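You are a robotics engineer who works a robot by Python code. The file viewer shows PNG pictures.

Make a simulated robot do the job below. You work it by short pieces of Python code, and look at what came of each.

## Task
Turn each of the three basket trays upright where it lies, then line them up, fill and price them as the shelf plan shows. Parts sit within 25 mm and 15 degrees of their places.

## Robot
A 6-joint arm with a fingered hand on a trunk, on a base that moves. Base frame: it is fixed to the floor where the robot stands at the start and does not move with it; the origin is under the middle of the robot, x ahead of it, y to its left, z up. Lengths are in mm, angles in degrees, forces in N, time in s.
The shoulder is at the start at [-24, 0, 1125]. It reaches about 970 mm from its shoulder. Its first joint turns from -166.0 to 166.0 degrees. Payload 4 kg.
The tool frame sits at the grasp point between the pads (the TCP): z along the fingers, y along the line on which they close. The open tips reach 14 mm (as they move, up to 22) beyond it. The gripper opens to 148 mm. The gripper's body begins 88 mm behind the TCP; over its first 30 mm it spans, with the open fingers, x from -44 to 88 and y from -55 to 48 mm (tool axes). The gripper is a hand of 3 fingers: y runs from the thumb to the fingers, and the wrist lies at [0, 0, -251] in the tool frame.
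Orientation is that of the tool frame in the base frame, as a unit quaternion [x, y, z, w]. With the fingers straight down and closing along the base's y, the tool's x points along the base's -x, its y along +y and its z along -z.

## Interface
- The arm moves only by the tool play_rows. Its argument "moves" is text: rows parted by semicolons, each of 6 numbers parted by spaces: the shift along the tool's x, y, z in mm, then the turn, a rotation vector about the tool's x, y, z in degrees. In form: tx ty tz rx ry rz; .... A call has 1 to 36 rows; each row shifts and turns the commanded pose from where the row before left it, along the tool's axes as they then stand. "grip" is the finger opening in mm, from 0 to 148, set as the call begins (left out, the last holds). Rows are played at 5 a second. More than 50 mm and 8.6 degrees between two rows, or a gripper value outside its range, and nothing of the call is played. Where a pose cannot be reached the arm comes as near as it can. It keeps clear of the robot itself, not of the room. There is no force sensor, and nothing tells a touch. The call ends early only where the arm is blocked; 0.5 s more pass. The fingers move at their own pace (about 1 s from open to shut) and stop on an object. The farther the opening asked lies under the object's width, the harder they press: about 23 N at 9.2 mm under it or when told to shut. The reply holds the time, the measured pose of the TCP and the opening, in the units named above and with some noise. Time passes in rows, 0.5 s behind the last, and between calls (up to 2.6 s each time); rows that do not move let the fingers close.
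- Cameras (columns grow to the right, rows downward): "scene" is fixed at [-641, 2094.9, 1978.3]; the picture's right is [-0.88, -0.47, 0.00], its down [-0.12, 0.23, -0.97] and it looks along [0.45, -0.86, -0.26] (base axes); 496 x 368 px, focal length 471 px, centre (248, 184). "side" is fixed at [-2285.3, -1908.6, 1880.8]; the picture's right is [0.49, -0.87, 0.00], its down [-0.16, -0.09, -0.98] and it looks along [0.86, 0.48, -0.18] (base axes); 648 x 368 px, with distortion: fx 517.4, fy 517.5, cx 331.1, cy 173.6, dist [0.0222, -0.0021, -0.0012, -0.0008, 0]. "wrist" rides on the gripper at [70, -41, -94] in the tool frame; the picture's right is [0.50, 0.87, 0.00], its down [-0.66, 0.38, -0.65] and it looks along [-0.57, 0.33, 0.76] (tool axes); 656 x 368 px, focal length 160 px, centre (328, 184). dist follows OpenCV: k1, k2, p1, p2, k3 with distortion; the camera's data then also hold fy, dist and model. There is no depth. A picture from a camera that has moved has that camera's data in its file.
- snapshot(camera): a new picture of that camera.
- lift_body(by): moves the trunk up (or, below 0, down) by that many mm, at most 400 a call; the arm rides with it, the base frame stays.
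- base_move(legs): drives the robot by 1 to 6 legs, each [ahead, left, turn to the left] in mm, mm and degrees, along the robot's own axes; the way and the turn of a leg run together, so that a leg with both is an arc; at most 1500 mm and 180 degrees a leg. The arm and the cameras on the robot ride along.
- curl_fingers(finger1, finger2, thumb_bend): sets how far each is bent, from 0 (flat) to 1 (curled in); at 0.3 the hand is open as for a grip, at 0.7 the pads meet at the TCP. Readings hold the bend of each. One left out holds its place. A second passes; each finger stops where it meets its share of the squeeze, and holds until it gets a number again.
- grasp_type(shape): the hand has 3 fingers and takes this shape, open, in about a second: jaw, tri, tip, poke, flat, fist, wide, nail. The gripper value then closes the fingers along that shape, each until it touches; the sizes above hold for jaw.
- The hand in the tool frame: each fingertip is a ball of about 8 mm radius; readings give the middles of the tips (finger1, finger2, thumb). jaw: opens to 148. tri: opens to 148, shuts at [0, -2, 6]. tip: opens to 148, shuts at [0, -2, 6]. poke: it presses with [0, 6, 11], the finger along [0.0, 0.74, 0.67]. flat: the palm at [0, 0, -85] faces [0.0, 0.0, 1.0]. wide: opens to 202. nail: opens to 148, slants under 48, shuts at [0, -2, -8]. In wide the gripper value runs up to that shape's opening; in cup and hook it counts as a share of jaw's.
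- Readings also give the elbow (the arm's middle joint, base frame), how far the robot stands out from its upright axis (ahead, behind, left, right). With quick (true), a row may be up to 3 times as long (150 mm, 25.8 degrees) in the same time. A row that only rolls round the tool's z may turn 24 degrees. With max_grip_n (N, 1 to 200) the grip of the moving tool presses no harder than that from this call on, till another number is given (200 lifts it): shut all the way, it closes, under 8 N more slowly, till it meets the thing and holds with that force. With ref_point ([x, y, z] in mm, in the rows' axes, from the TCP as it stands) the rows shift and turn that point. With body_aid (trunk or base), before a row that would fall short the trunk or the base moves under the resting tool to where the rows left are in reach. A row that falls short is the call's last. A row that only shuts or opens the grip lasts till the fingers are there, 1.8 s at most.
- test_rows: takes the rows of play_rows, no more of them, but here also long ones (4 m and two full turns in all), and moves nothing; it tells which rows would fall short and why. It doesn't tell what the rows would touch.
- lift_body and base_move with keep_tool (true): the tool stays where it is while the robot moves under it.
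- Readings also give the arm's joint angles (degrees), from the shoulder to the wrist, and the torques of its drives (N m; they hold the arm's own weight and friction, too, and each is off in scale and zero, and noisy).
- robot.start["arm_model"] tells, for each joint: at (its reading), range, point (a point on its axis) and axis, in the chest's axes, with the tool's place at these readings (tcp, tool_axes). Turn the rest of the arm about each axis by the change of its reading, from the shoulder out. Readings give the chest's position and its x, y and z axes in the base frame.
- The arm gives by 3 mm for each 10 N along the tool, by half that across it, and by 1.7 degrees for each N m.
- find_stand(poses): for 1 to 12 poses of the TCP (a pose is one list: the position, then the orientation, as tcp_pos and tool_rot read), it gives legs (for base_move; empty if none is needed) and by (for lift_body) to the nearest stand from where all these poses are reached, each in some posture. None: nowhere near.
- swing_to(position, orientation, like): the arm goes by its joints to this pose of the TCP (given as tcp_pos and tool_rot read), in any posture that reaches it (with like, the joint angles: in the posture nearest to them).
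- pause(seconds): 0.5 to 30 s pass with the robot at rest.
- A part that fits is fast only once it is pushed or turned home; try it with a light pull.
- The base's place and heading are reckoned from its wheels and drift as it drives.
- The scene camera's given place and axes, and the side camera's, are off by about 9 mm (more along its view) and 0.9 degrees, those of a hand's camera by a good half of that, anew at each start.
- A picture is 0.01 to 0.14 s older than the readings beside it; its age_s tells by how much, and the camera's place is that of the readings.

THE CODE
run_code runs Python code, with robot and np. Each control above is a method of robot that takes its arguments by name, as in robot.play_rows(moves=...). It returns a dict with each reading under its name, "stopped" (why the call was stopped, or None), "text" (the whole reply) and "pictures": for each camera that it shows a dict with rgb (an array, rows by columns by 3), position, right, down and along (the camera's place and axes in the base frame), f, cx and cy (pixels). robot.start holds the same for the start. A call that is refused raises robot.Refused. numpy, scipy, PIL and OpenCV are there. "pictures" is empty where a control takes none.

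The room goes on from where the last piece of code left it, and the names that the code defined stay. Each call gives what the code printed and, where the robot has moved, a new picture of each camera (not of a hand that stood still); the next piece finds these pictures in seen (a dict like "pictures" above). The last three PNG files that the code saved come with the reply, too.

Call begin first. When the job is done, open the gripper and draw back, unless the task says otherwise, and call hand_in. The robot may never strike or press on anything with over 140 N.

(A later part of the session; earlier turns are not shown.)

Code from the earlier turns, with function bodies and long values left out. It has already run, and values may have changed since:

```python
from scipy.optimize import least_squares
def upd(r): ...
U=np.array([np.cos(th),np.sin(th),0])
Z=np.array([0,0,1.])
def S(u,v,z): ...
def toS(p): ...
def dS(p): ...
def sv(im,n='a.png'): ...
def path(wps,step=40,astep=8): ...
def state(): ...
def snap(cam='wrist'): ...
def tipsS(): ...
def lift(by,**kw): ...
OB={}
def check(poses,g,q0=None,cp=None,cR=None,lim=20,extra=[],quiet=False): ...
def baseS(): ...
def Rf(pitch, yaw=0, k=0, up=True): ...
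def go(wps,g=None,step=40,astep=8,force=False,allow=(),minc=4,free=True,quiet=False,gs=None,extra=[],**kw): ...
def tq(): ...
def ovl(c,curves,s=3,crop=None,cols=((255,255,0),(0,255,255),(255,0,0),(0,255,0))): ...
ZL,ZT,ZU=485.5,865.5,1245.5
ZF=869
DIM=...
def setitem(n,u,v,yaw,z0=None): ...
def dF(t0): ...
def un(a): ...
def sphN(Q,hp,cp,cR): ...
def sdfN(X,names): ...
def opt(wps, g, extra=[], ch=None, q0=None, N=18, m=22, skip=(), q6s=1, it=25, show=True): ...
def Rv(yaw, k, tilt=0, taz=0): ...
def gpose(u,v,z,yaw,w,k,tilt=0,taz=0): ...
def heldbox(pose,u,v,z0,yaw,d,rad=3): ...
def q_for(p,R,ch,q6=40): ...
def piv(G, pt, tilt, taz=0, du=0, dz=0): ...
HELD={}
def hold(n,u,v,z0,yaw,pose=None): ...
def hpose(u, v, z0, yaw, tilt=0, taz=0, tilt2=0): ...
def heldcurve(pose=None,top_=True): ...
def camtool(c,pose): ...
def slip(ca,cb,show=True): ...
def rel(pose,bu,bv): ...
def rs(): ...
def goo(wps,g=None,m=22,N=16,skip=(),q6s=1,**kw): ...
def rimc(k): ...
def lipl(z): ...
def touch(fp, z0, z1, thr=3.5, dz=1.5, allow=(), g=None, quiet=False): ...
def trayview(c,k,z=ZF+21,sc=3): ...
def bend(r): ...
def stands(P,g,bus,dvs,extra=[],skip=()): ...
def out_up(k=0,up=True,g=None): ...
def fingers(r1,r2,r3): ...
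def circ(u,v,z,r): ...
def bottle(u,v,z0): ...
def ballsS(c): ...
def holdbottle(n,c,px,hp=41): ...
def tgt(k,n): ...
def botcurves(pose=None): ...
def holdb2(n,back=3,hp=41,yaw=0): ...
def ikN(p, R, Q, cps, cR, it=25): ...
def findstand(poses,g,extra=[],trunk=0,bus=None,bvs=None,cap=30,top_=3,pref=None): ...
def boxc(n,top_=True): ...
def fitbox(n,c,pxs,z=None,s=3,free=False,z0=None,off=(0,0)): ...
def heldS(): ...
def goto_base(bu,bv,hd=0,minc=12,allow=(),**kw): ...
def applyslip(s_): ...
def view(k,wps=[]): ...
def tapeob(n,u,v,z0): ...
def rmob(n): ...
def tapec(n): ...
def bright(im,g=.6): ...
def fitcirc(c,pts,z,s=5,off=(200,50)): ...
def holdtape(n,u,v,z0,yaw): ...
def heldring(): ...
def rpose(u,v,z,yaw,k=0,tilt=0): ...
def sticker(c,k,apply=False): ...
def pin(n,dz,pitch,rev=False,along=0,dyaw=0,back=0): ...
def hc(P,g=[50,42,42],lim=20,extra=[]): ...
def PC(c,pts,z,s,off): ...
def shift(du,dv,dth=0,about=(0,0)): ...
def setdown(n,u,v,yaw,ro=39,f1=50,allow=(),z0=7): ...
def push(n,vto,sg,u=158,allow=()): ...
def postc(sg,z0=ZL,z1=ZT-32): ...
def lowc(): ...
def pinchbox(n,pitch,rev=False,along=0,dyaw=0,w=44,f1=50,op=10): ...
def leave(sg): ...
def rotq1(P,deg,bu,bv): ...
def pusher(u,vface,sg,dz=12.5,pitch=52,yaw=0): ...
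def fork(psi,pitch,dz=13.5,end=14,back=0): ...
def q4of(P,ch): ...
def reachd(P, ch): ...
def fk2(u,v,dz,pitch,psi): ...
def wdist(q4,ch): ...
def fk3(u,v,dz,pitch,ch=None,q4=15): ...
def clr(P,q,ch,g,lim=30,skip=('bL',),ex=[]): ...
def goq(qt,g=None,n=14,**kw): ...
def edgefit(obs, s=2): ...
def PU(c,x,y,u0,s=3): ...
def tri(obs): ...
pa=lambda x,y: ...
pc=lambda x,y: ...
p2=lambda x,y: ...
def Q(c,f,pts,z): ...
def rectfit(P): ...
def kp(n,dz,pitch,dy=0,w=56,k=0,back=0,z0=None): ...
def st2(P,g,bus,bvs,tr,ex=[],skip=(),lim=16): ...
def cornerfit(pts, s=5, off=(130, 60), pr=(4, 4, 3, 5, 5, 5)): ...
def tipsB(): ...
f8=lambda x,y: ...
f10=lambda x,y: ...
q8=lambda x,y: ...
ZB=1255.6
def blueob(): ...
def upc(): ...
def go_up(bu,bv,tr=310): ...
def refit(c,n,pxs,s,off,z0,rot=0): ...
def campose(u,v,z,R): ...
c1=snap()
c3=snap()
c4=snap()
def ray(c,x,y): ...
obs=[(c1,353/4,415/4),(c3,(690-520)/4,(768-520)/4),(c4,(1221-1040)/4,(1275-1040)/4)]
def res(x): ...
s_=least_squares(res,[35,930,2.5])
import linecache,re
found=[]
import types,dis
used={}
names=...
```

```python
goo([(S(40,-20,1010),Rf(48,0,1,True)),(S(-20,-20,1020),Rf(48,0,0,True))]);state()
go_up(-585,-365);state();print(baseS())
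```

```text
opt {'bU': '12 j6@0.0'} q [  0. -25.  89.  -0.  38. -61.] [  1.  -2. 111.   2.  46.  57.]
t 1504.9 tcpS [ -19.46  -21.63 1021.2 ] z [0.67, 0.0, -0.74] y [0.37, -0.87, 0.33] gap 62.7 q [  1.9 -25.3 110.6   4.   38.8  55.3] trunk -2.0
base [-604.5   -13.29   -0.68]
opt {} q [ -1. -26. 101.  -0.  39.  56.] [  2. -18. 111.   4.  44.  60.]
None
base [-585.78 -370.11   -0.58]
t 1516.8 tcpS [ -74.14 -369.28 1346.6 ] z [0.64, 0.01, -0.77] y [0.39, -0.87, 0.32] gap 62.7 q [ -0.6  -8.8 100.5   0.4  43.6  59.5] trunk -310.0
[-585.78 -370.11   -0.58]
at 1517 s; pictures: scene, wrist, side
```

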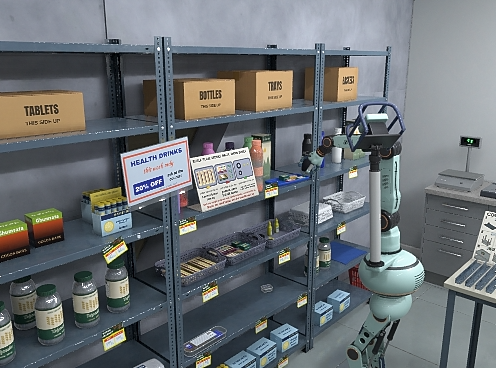

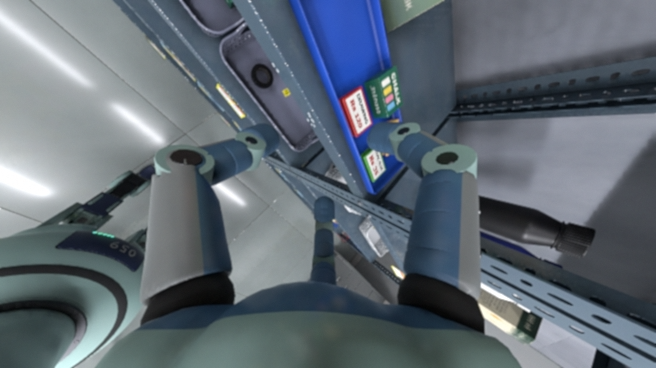

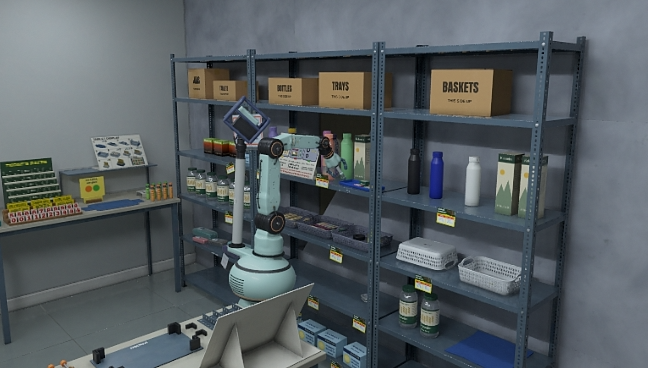

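```python
go([(S(30,-385,1350),Rf(54,-4,0,True))],step=30);fingers(50,60,60);upd(robot.pause(seconds=.5));c=snap()
sv(ovl(c,upc(),s=4,crop=(200,0,600,260)))
```

```text
chk n=4 err 0.0 dq 7 q4 76..100 q5 -3..0 q6 44..54 q7 60..64 {}
at 1519 s; pictures: scene, wrist, side, a.png
```

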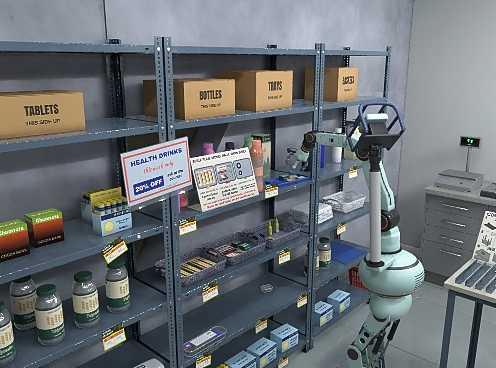

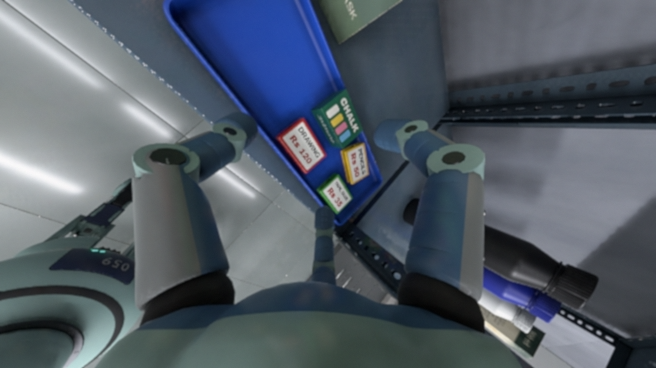

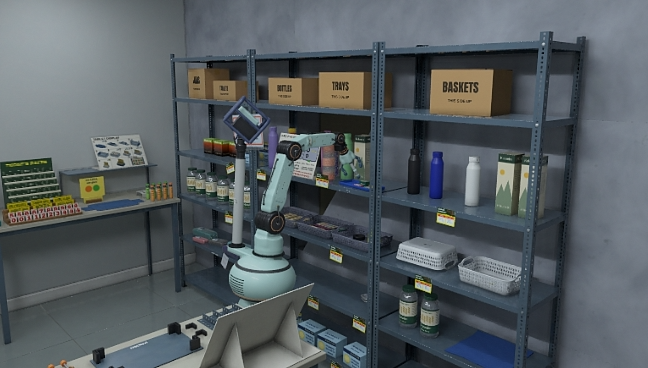

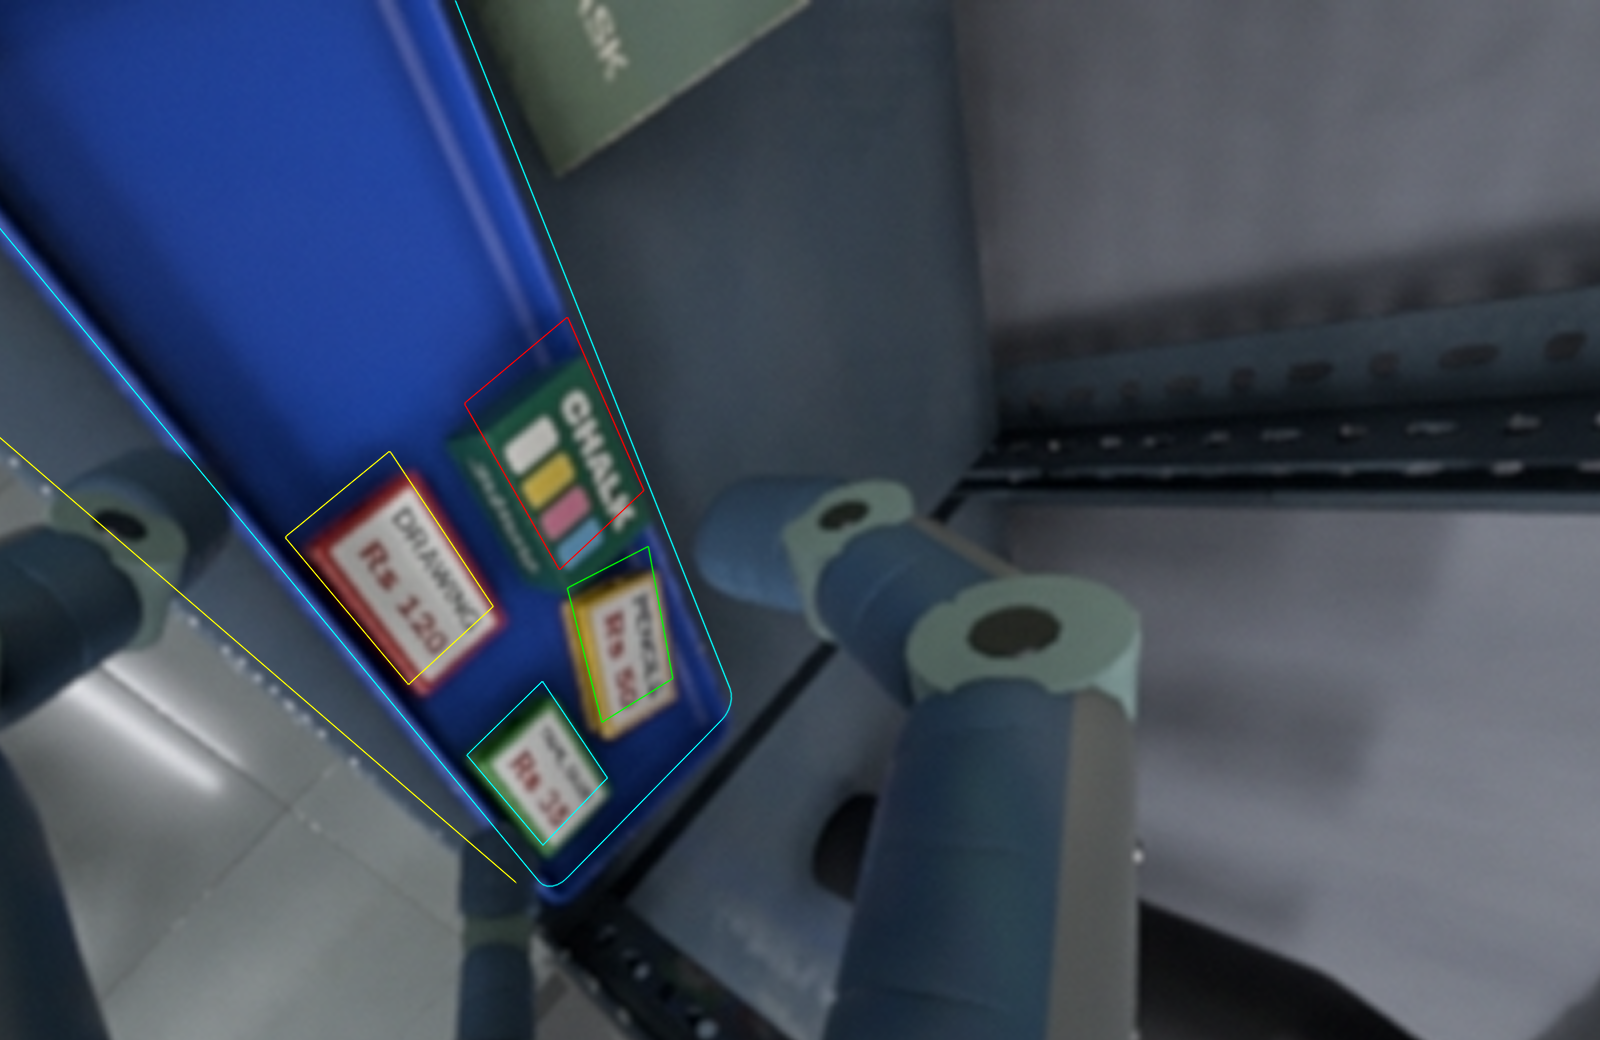

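```python
refit(c,'kM',[(578,360),(653,518),(571,592),(480,437)],4,(200,0),ZB)
go([(S(40,-410,1335),Rf(54,-4,0,True))],step=30);upd(robot.pause(seconds=.5));c=snap()
sv(ovl(c,upc(),s=6,crop=(220,20,470,240)));print(DIM,OB['tY'])
```

```text
kM [ 103.2 -399.3   -4.1   40.    55. ] res 1.4
shift [-1.8 -9.6  0.1]
chk n=2 err 0.0 dq 3 q4 76..76 q5 -3..1 q6 52..54 q7 59..64 {}
{'p': (178, 43, 20), 'pastel': (87, 153, 20), 'pens': (72, 150, 20), 'tapeW': (np.float64(75.21843809936749), np.float64(75.21843809936749), 24), 'tapeS': (np.float64(57.77080995127641), np.float64(57.77080995127641), 19), 'g': (28, 28, 97), 'clearS': (62, 72, 26), 'clearB': (95, 300, 33), 'k': (40, 55, 27), 't': (38, 56, 12)} (array([  96.5, -463.9, 1261.6]), array([19., 28.,  6.]), np.float64(-20.4))
at 1521 s; pictures: scene, wrist, side, a.png
```

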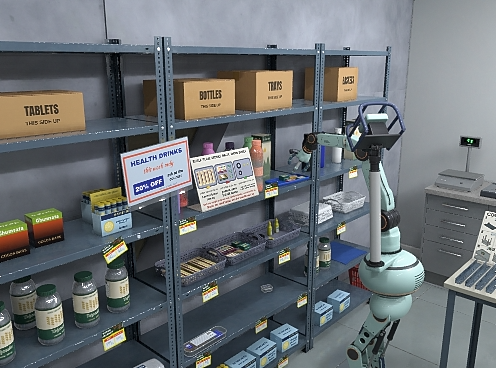

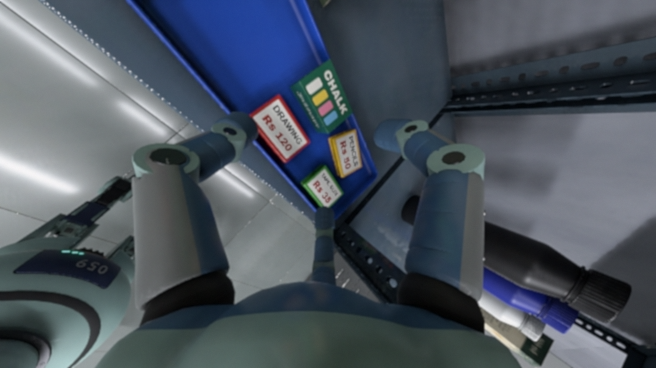

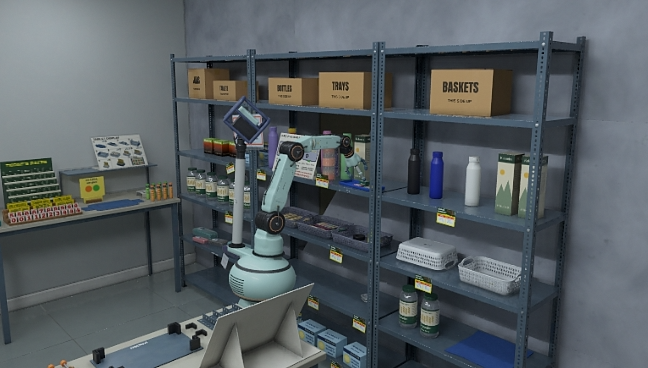

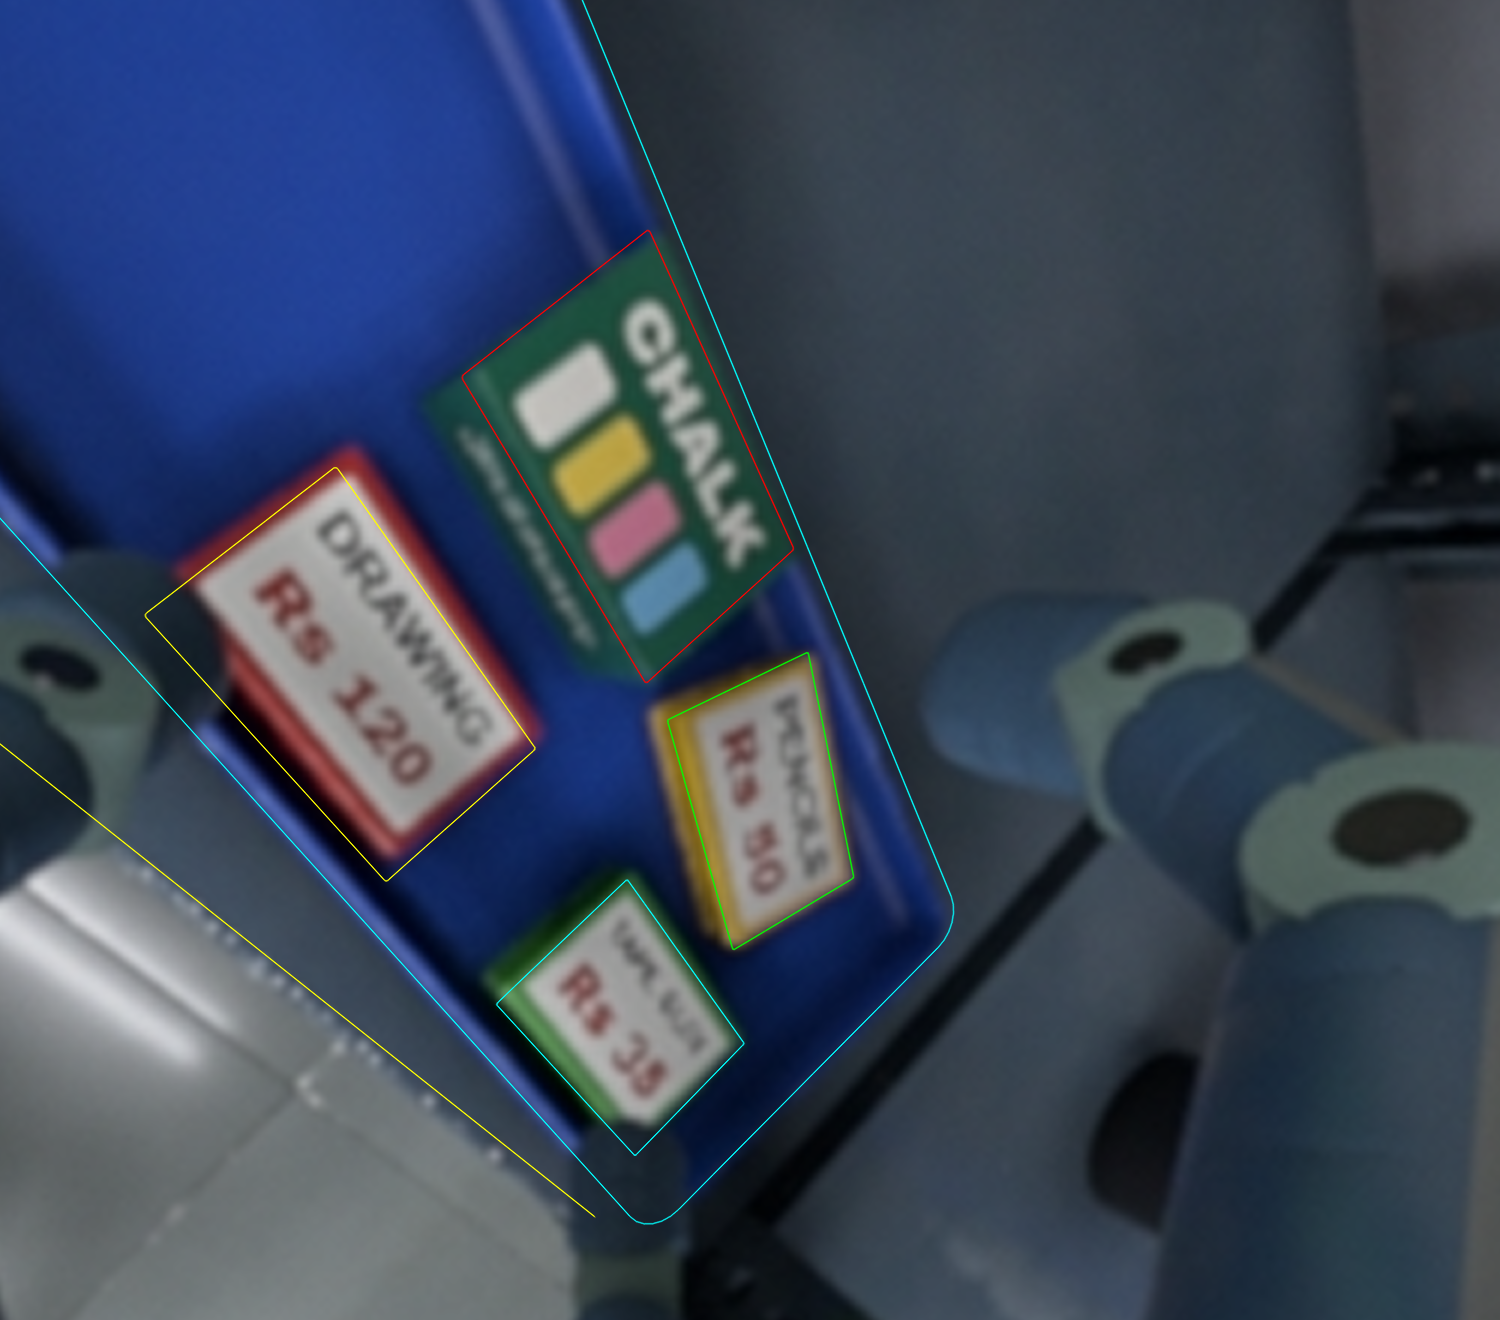

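```python
P=kp('kM',18.5,54,0,56,0);print(hc(P,[18,44,44]))
fingers(18,44,44)
go([(P[0]+45*Z,P[1])],step=20)
go([(P[0]+18*Z,P[1])],step=10,allow=('kM',));upd(robot.pause(seconds=.5));c=snap()
sv(ovl(c,upc(),s=5,crop=(200,20,500,240)));print(tipsS())
```

```text
{'bU': (13, 'tip3'), 'bl0': (9, 'tip3'), 'kM': (3, 'tip2'), 'tY': (-1, 'f2.2'), 'tG': (20, 'f2.1')}
chk n=4 err 0.0 dq 6 q4 54..76 q5 -1..1 q6 52..59 q7 59..62 {}
chk n=3 err 0.0 dq 3 q4 54..60 q5 -1..-1 q6 54..60 q7 62..63 {'kM': '6 tip2@2', 'tY': '16 tip2@2'}
[[ 135.06 -392.23 1314.45]
 [  99.37 -427.92 1290.96]
 [ 105.01 -350.17 1291.76]]
at 1525 s; pictures: scene, wrist, side, a.png
```

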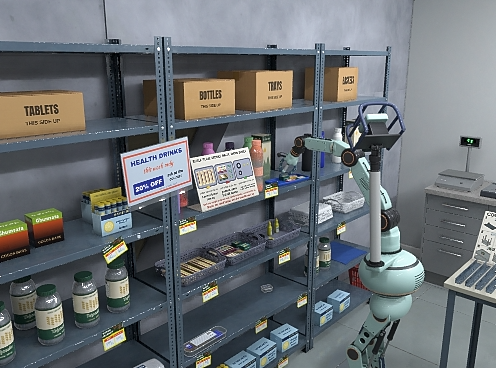

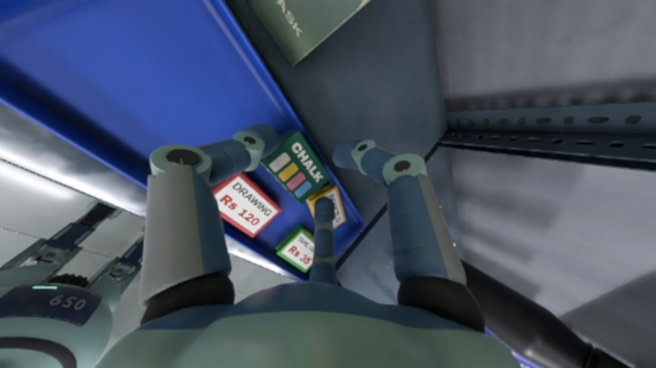

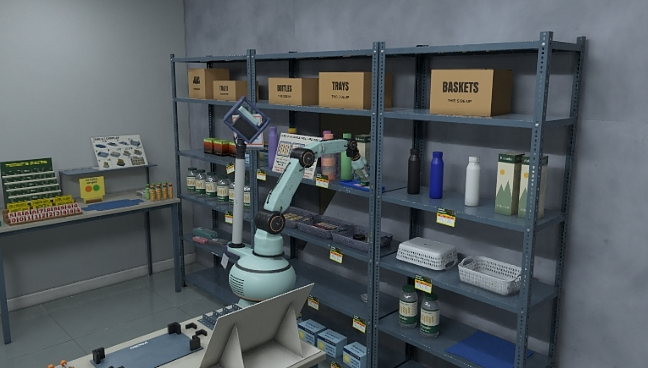

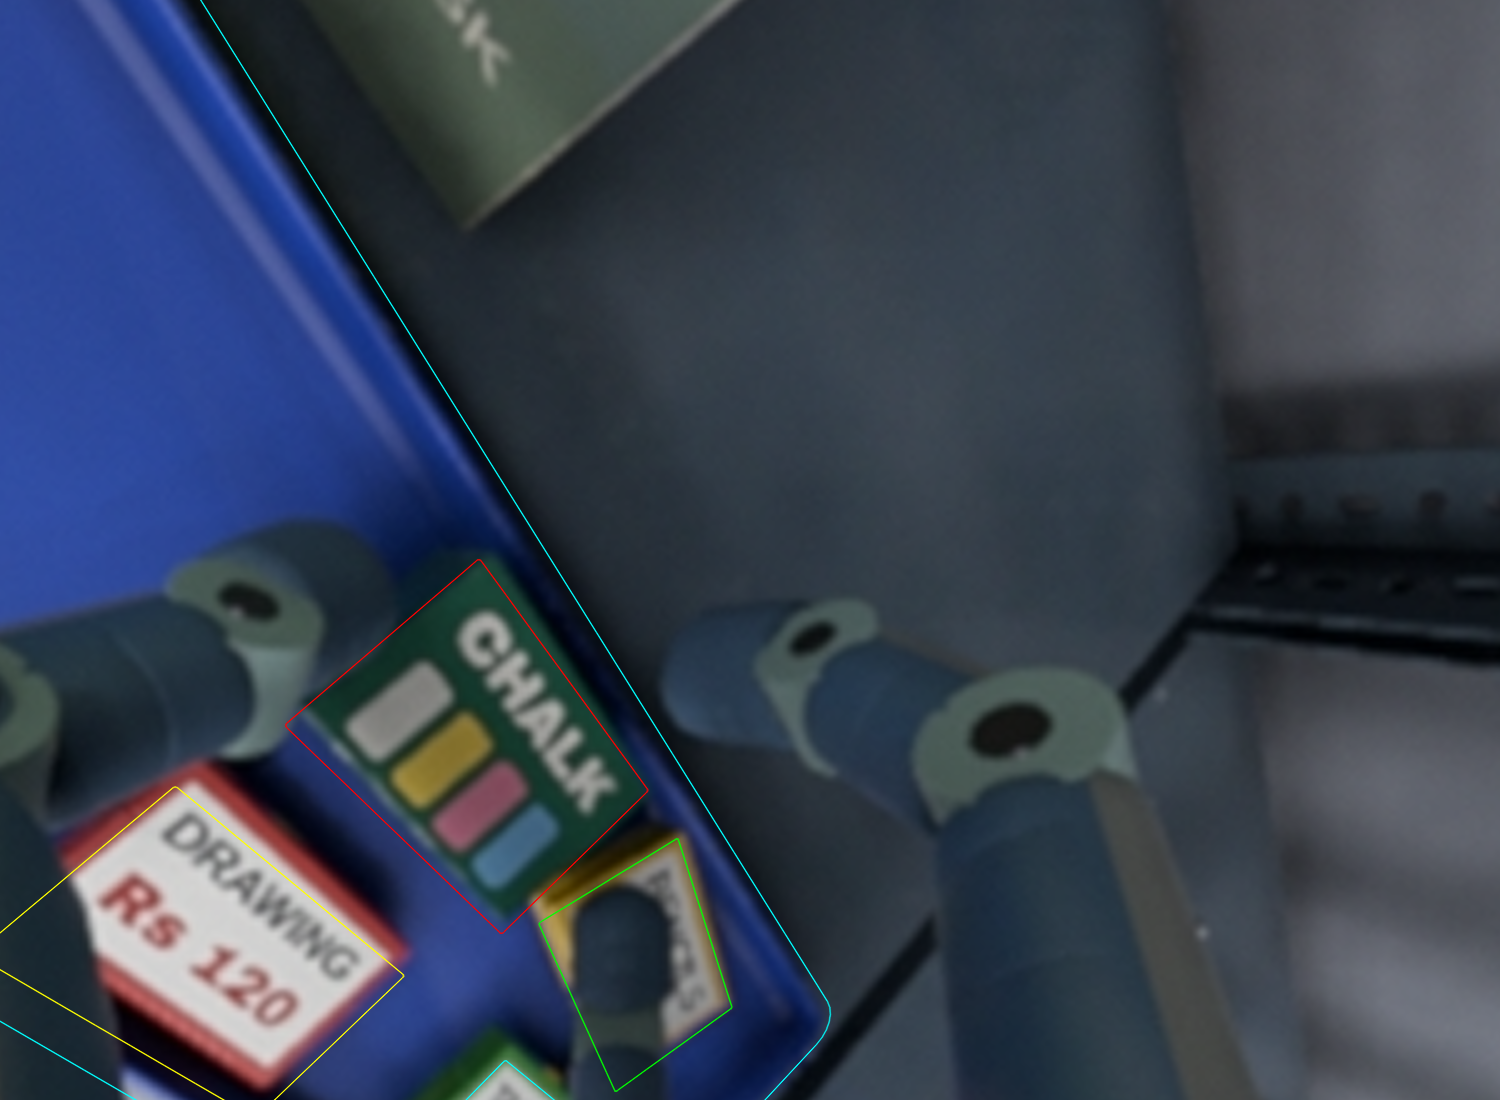

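```python
setitem('kM',107,-389,-4.1,ZB)
P=kp('kM',18,54,0,56,0)
go([(P[0]+4*Z,P[1])],step=7,allow=('kM','tY'),quiet=True);t0=tq()
go([P],allow=('kM','tY'),quiet=True,free=False);print(dF(t0).round(1))
fingers(18,32,38.5);print(rs(),tipsS(),dF(t0).round(1))
hold('kM',107,-389,ZB,-4.1)
go([(P[0]+15*Z-2*U,P[1])],step=8,extra=HELD['ex'],allow=('bl0','bU','tY','bl1','bl2','bl3','bl4'),quiet=True)
go([(P[0]+45*Z-12*U,P[1])],step=15,extra=HELD['ex'],allow=('bl0','bU','tY'),quiet=True)
c=snap();sv(ovl(c,[heldcurve()]+upc(),s=5,crop=(200,20,500,240)));print(rs())
```

```text
[-0.3  0.4  0.2]
[np.float64(17.426416728633573), np.float64(38.966652409464174), np.float64(38.10052493076703)] [[ 136.68 -391.12 1294.55]
 [ 105.67 -422.72 1272.88]
 [ 109.52 -355.47 1273.53]] [-1.2  0.6  1. ]
[np.float64(17.426416728633573), np.float64(38.966652409464174), np.float64(38.10052493076703)]
at 1529 s; pictures: scene, wrist, side, a.png
```

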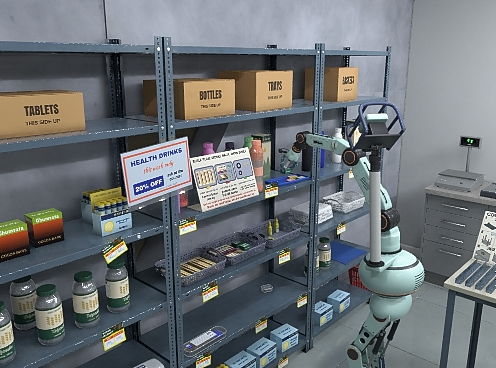

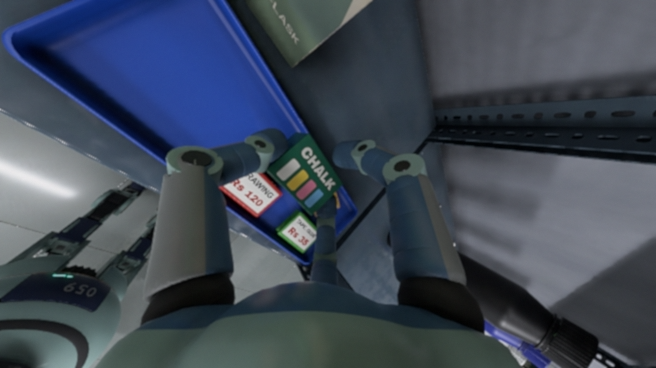

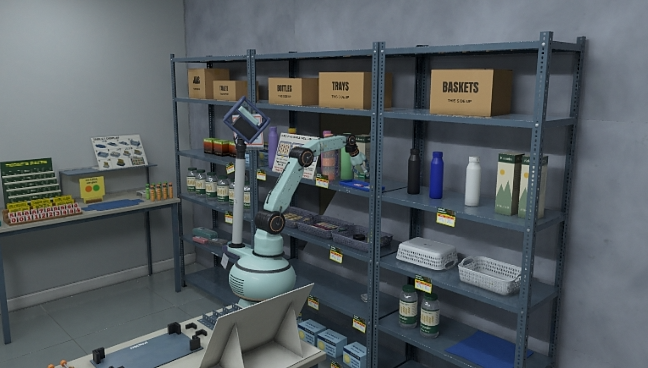

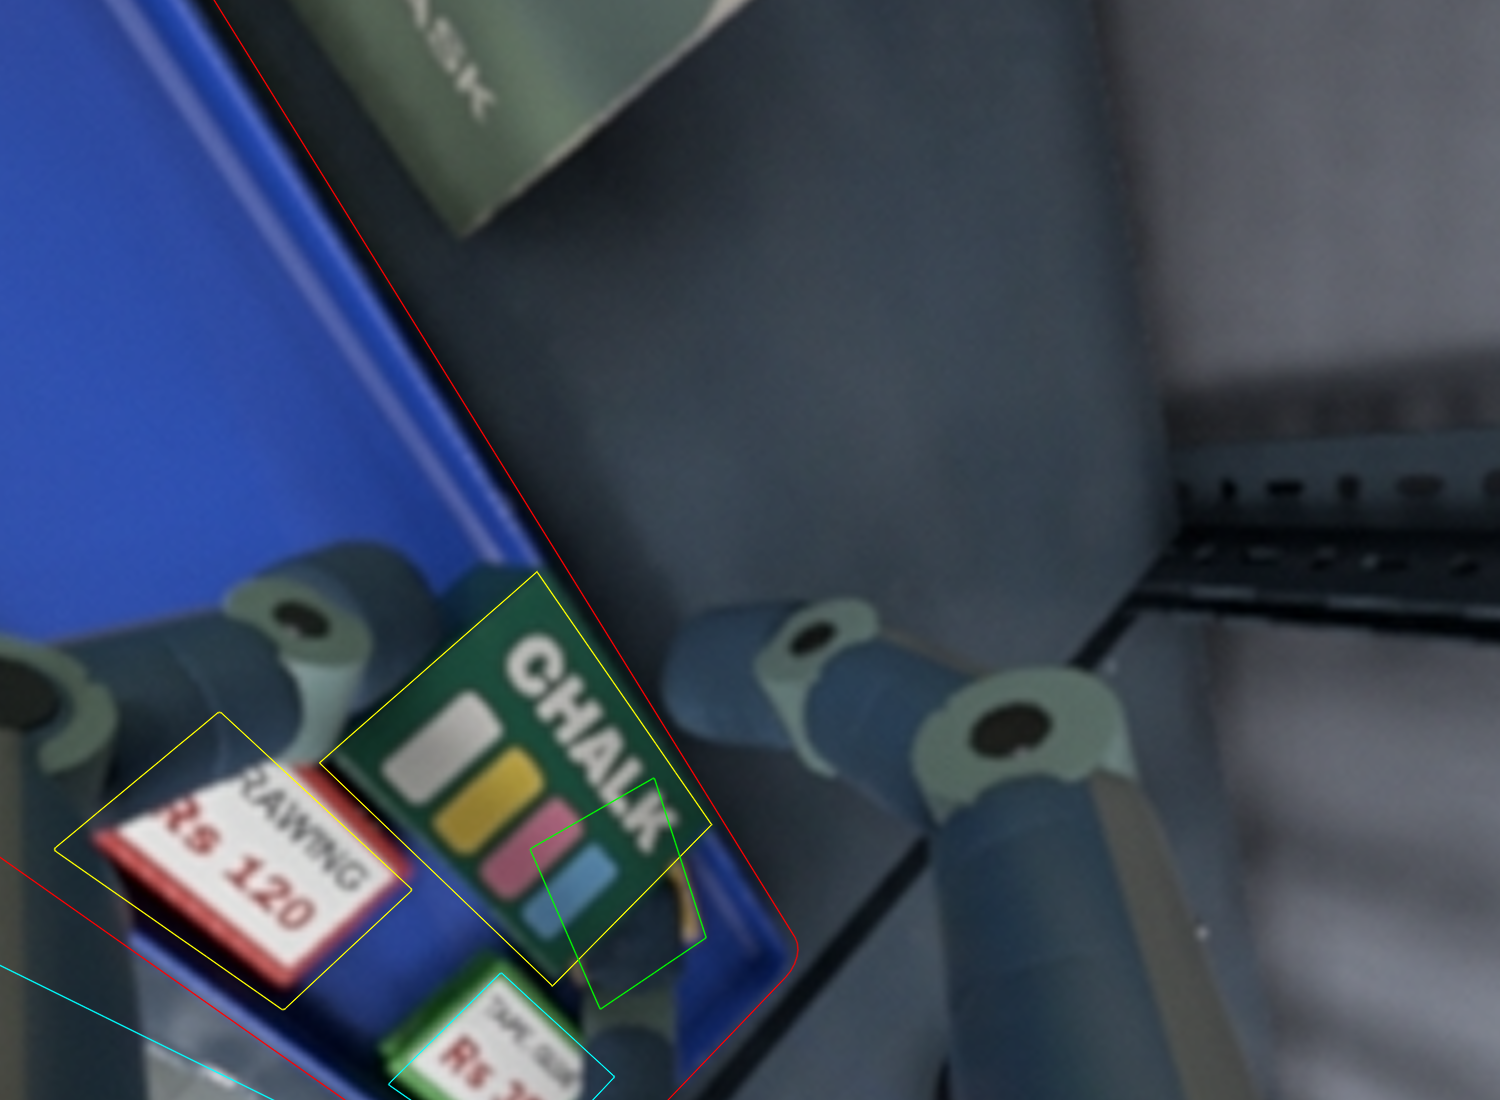

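```python
b=baseS()
go([hpose(30,-385,1320,-2),hpose(-85,b[1],1330,0)],extra=HELD['ex'],step=30)
goto_base(-588,-85);r=lift(-310);print(r['stopped']);state();print(rs())
c=snap();sv(ovl(c,[heldcurve(),rimc(2),lipl(ZT),boxc('kF'),boxc('kL'),rimc(3)],s=2.5))
```

```text
chk n=7 err 0.0 dq 6 q4 58..94 q5 -1..1 q6 52..58 q7 59..62 {}
base [-584.58  -87.62   -0.58]
None
t 1538.4 tcpS [ -74.88  -89.09 1055.7 ] z [0.59, -0.0, -0.81] y [0.4, -0.87, 0.29] gap 34.3 q [ -0.9 -15.4  92.5  -0.2  52.9  60.1] trunk 0.0
[np.float64(17.426416728633573), np.float64(38.966652409464174), np.float64(38.10052493076703)]
at 1538 s; pictures: scene, wrist, side, a.png
```

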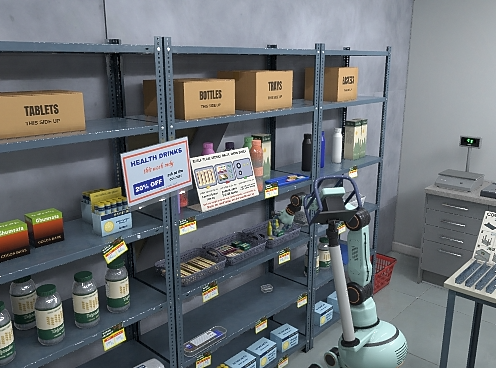

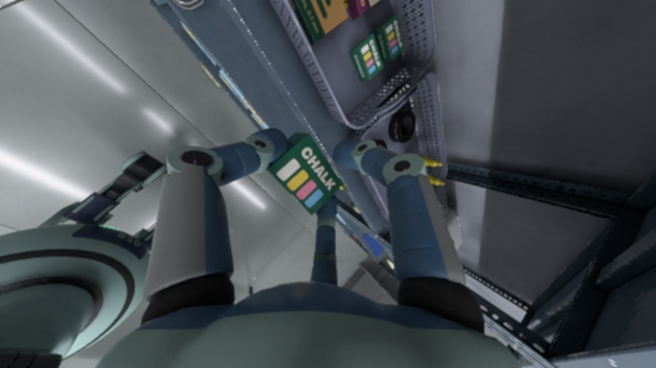

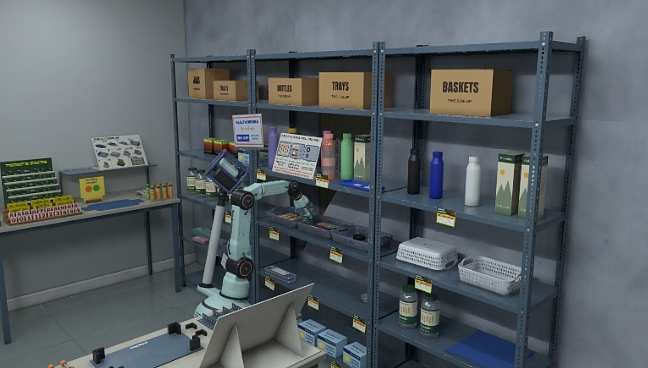

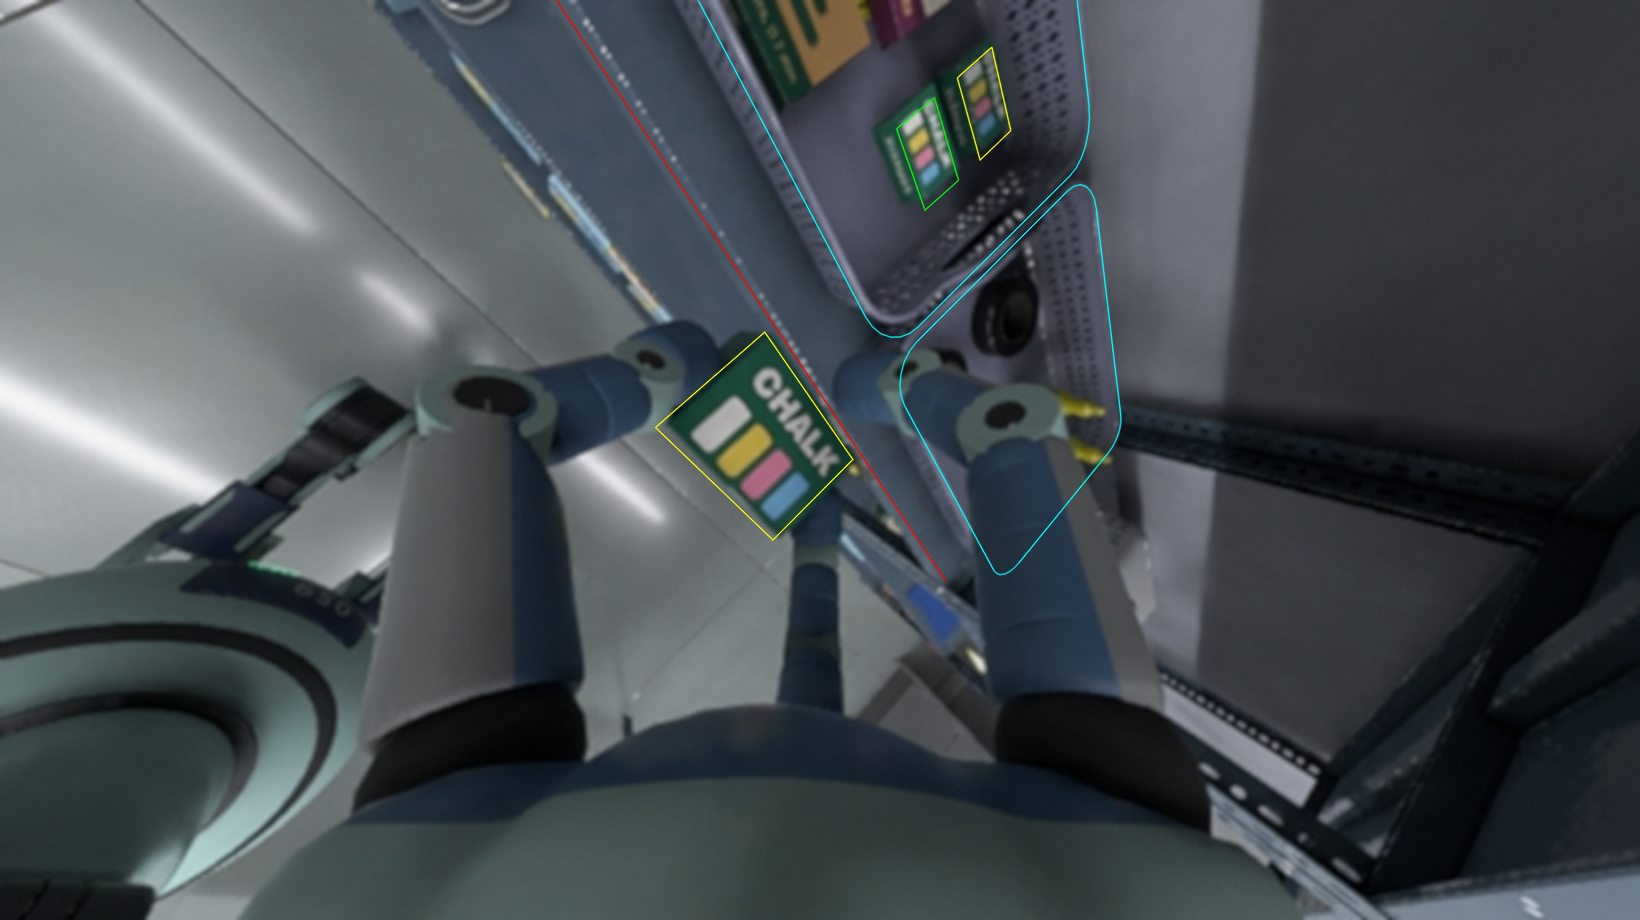

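```python
go([hpose(-60,-88,975,0)],extra=HELD['ex'],step=30)
goto_base(-510,-85)
go([hpose(60,-80,955,0)],extra=HELD['ex'],step=25);upd(robot.pause(seconds=.5))
c=snap();sv(ovl(c,[heldcurve(),rimc(2),boxc('kF'),boxc('kL'),boxc('pens')],s=5,crop=(200,0,500,220)))
```

```text
chk n=2 err 0.0 dq 4 q4 92..96 q5 -1..-0 q6 46..53 q7 60..61 {}
base [-507.82  -88.36   -0.78]
chk n=2 err 0.0 dq 3 q4 90..96 q5 -1..-1 q6 44..46 q7 61..61 {}
at 1542 s; pictures: scene, wrist, side, a.png
```

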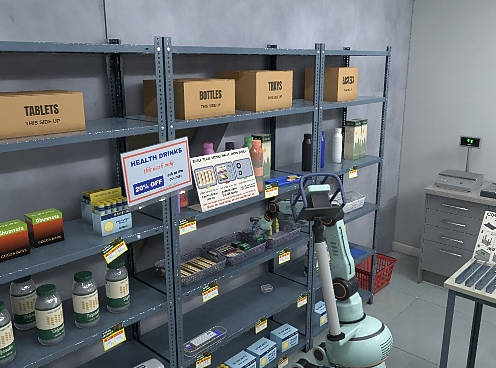

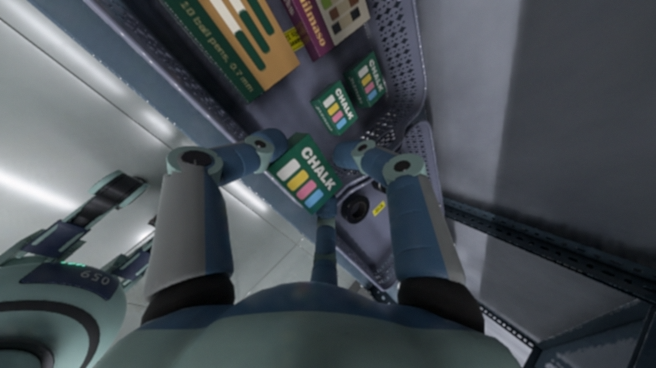

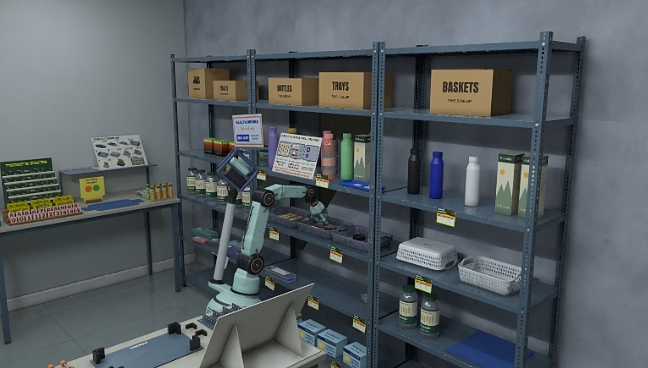

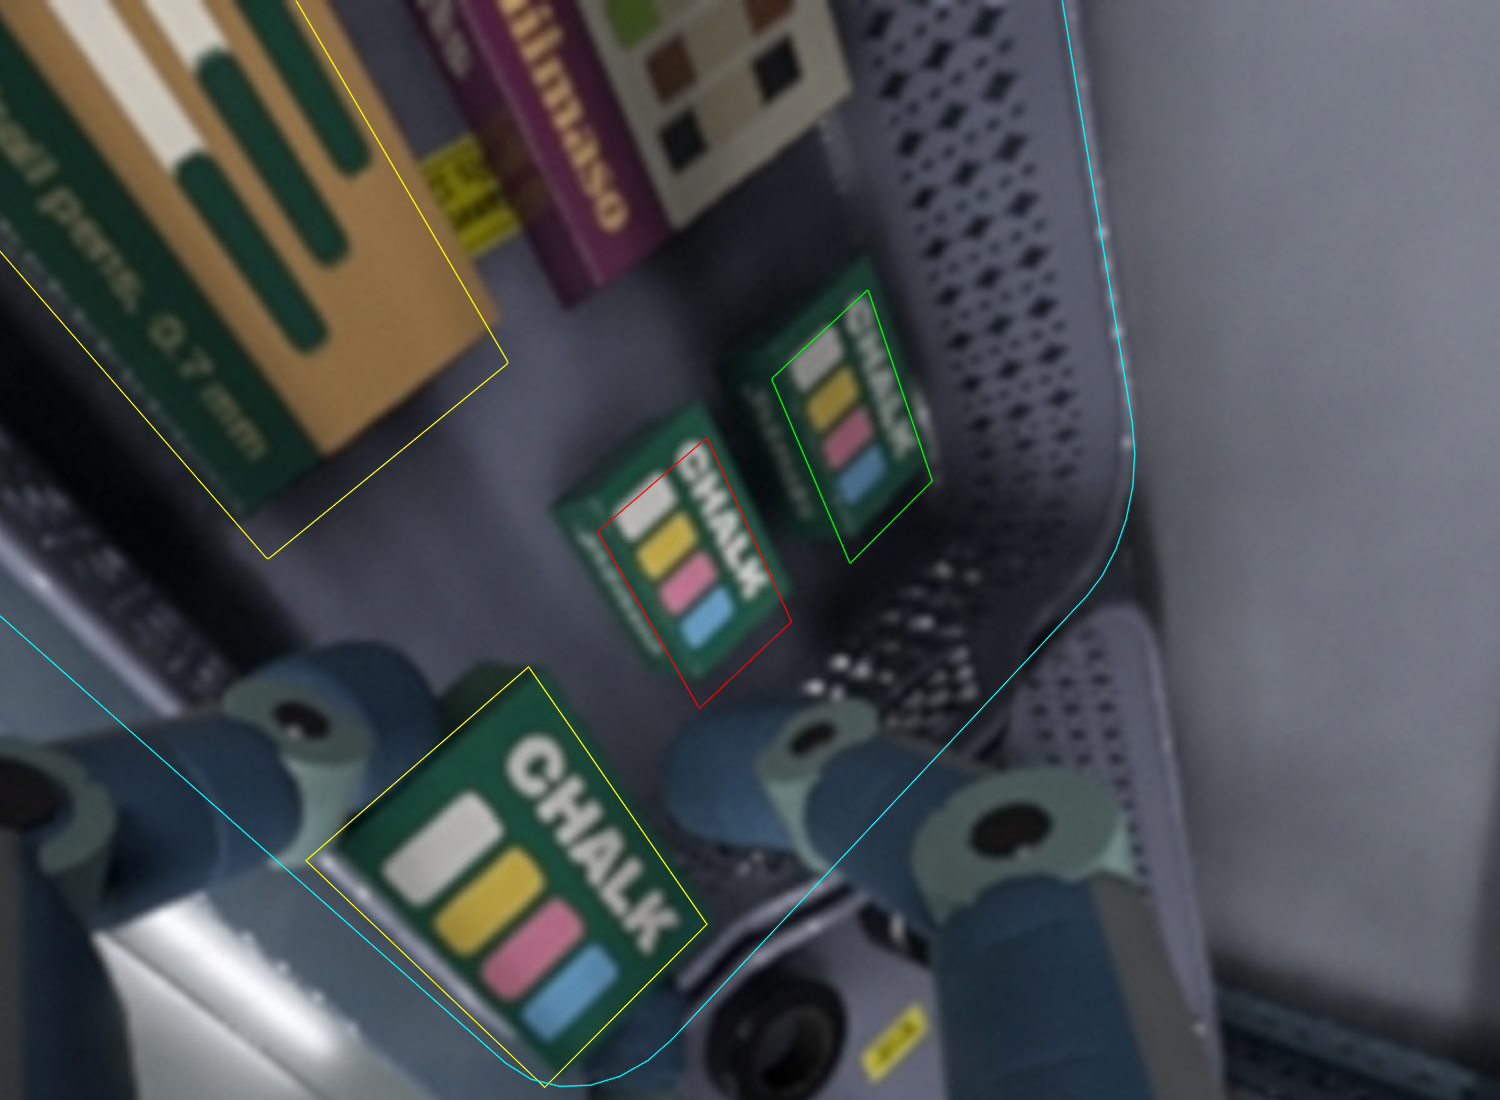

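```python
refit(c,'kF',[(703,403),(793,588),(698,678),(592,497)],5,(200,0),ZF+1.5)
for v in (-84,-86,-88,-90): print(v,hc(hpose(96,v,ZF+1.5,0),[18,43.5,43.5],extra=HELD['ex']))
print(hc(hpose(96,-87,ZF+30,0),rs(),extra=HELD['ex']))
```

```text
kF [164.6 -83.    1.1  40.   55. ] res 0.7
shift [4.1 7.  1.1]
-84 {'bT': (5, 'held'), 't2F0': (16, 'f2.1'), 't2R0': (8, 'f2.2'), 't2F1': (5, 'f2.1'), 't2R1': (7, 'f2.1'), 't2F2': (1, 'f2.0'), 't2R2': (10, 'f2.1'), 'pens': (1, 'f3.2'), 'kF': (11, 'tip1')}
-86 {'bT': (5, 'held'), 't2F0': (16, 'f2.1'), 't2R0': (6, 'f2.2'), 't2F1': (5, 'f2.1'), 't2R1': (5, 'f2.1'), 't2F2': (1, 'f2.0'), 't2R2': (8, 'f2.1'), 'pens': (3, 'f3.2'), 'kF': (11, 'tip1')}
-88 {'bT': (5, 'held'), 't2F0': (16, 'f2.1'), 't2R0': (4, 'f2.2'), 't2F1': (5, 'f2.1'), 't2R1': (3, 'f2.1'), 't2F2': (1, 'f2.0'), 't2R2': (6, 'f2.1'), 'pens': (5, 'f3.2'), 'kF': (11, 'tip1')}
-90 {'bT': (5, 'held'), 't2F0': (16, 'f2.1'), 't2R0': (2, 'f2.2'), 't2F1': (5, 'f2.1'), 't2R1': (1, 'f2.1'), 't2F2': (1, 'f2.0'), 't2R2': (4, 'f2.1'), 'pens': (7, 'f3.2'), 'kF': (11, 'tip1')}
{'t2R1': (15, 'f2.2'), 't2F2': (14, 'f2.1'), 't2R2': (12, 'f2.1')}
at 1542 s; pictures: none, as the robot has not moved
```

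```python
print(hc(hpose(101,-88,ZF+1.5,0),[18,43.5,43.5],extra=HELD['ex']))
go([hpose(101,-86,950,0),hpose(101,-87,ZF+30,0)],extra=HELD['ex'],step=15);upd(robot.pause(seconds=.5))
c=snap();sv(ovl(c,[heldcurve(),rimc(2),boxc('kF'),boxc('kL'),boxc('pens')],s=2.5))
```

```text
{'bT': (5, 'held'), 't2F0': (19, 'f2.1'), 't2R0': (4, 'f2.2'), 't2F1': (10, 'f2.1'), 't2R1': (3, 'f2.1'), 't2F2': (5, 'f2.0'), 't2R2': (6, 'f2.1'), 'pens': (5, 'f3.2'), 'kF': (7, 'tip1')}
chk n=8 err 0.0 dq 2 q4 82..91 q5 -2..-1 q6 38..46 q7 61..62 {'bU': '4 j6@3', 'tagUR': '7 j6@3', 't2R1': '15 f2.2@7', 't2F2': '18 f2.1@7', 't2R2': '12 f2.1@7', 'kF': '20 held@7'}
Traceback (most recent call last):
  File "code306", line 2, in <module>
    go([hpose(101,-86,950,0),hpose(101,-87,ZF+30,0)],extra=HELD['ex'],step=15);upd(robot.pause(seconds=.5))
    ~~^^^^^^^^^^^^^^^^^^^^^^^^^^^^^^^^^^^^^^^^^^^^^^^^^^^^^^^^^^^^^^^^^^^^^^^^
  File "code32", line 13, in go
    if (not ok or bad) and not force: raise RuntimeError('path refused %s'%bad)
                                      ^^^^^^^^^^^^^^^^^^^^^^^^^^^^^^^^^^^^^^^^^
RuntimeError: path refused {'bU': (np.float64(3.6407791271760317), 'j6', 3)}
at 1542 s; pictures: none, as the robot has not moved
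```

```python
print(heldS())
w=[hpose(72,-86,941,0),hpose(92,-86,920,0),hpose(101,-87,ZF+30,0)]
check(path(w,10,4),rs(),extra=HELD['ex'])
print(OB['tagUR'],OB['bU'])
```

```text
[ 54.48 -84.77 957.36  -0.33]
chk n=9 err 0.0 dq 1 q4 88..91 q5 -2..-1 q6 38..44 q7 61..62 {'t2R1': '15 f2.2@8', 't2F2': '15 held@2', 't2R2': '12 f2.1@8', 'kF': '20 held@8'}
(array([   0. , -133.5, 1268. ]), array([ 4. , 58.5, 46. ]), 0) (array([ 190.  ,    0.  , 1232.75]), array([ 190.  , 1750.  ,   19.25]), 0)
at 1542 s; pictures: none, as the robot has not moved
```

```python
go(w,extra=HELD['ex'],step=10,astep=4);upd(robot.pause(seconds=.5))
c=snap();sv(ovl(c,[heldcurve(),rimc(2),boxc('kF'),boxc('kL'),boxc('pens')],s=2.5))
```

```text
chk n=9 err 0.0 dq 1 q4 88..91 q5 -2..-1 q6 38..44 q7 61..62 {'t2R1': '15 f2.2@8', 't2F2': '15 held@2', 't2R2': '12 f2.1@8', 'kF': '20 held@8'}
at 1545 s; pictures: scene, wrist, side, a.png
```

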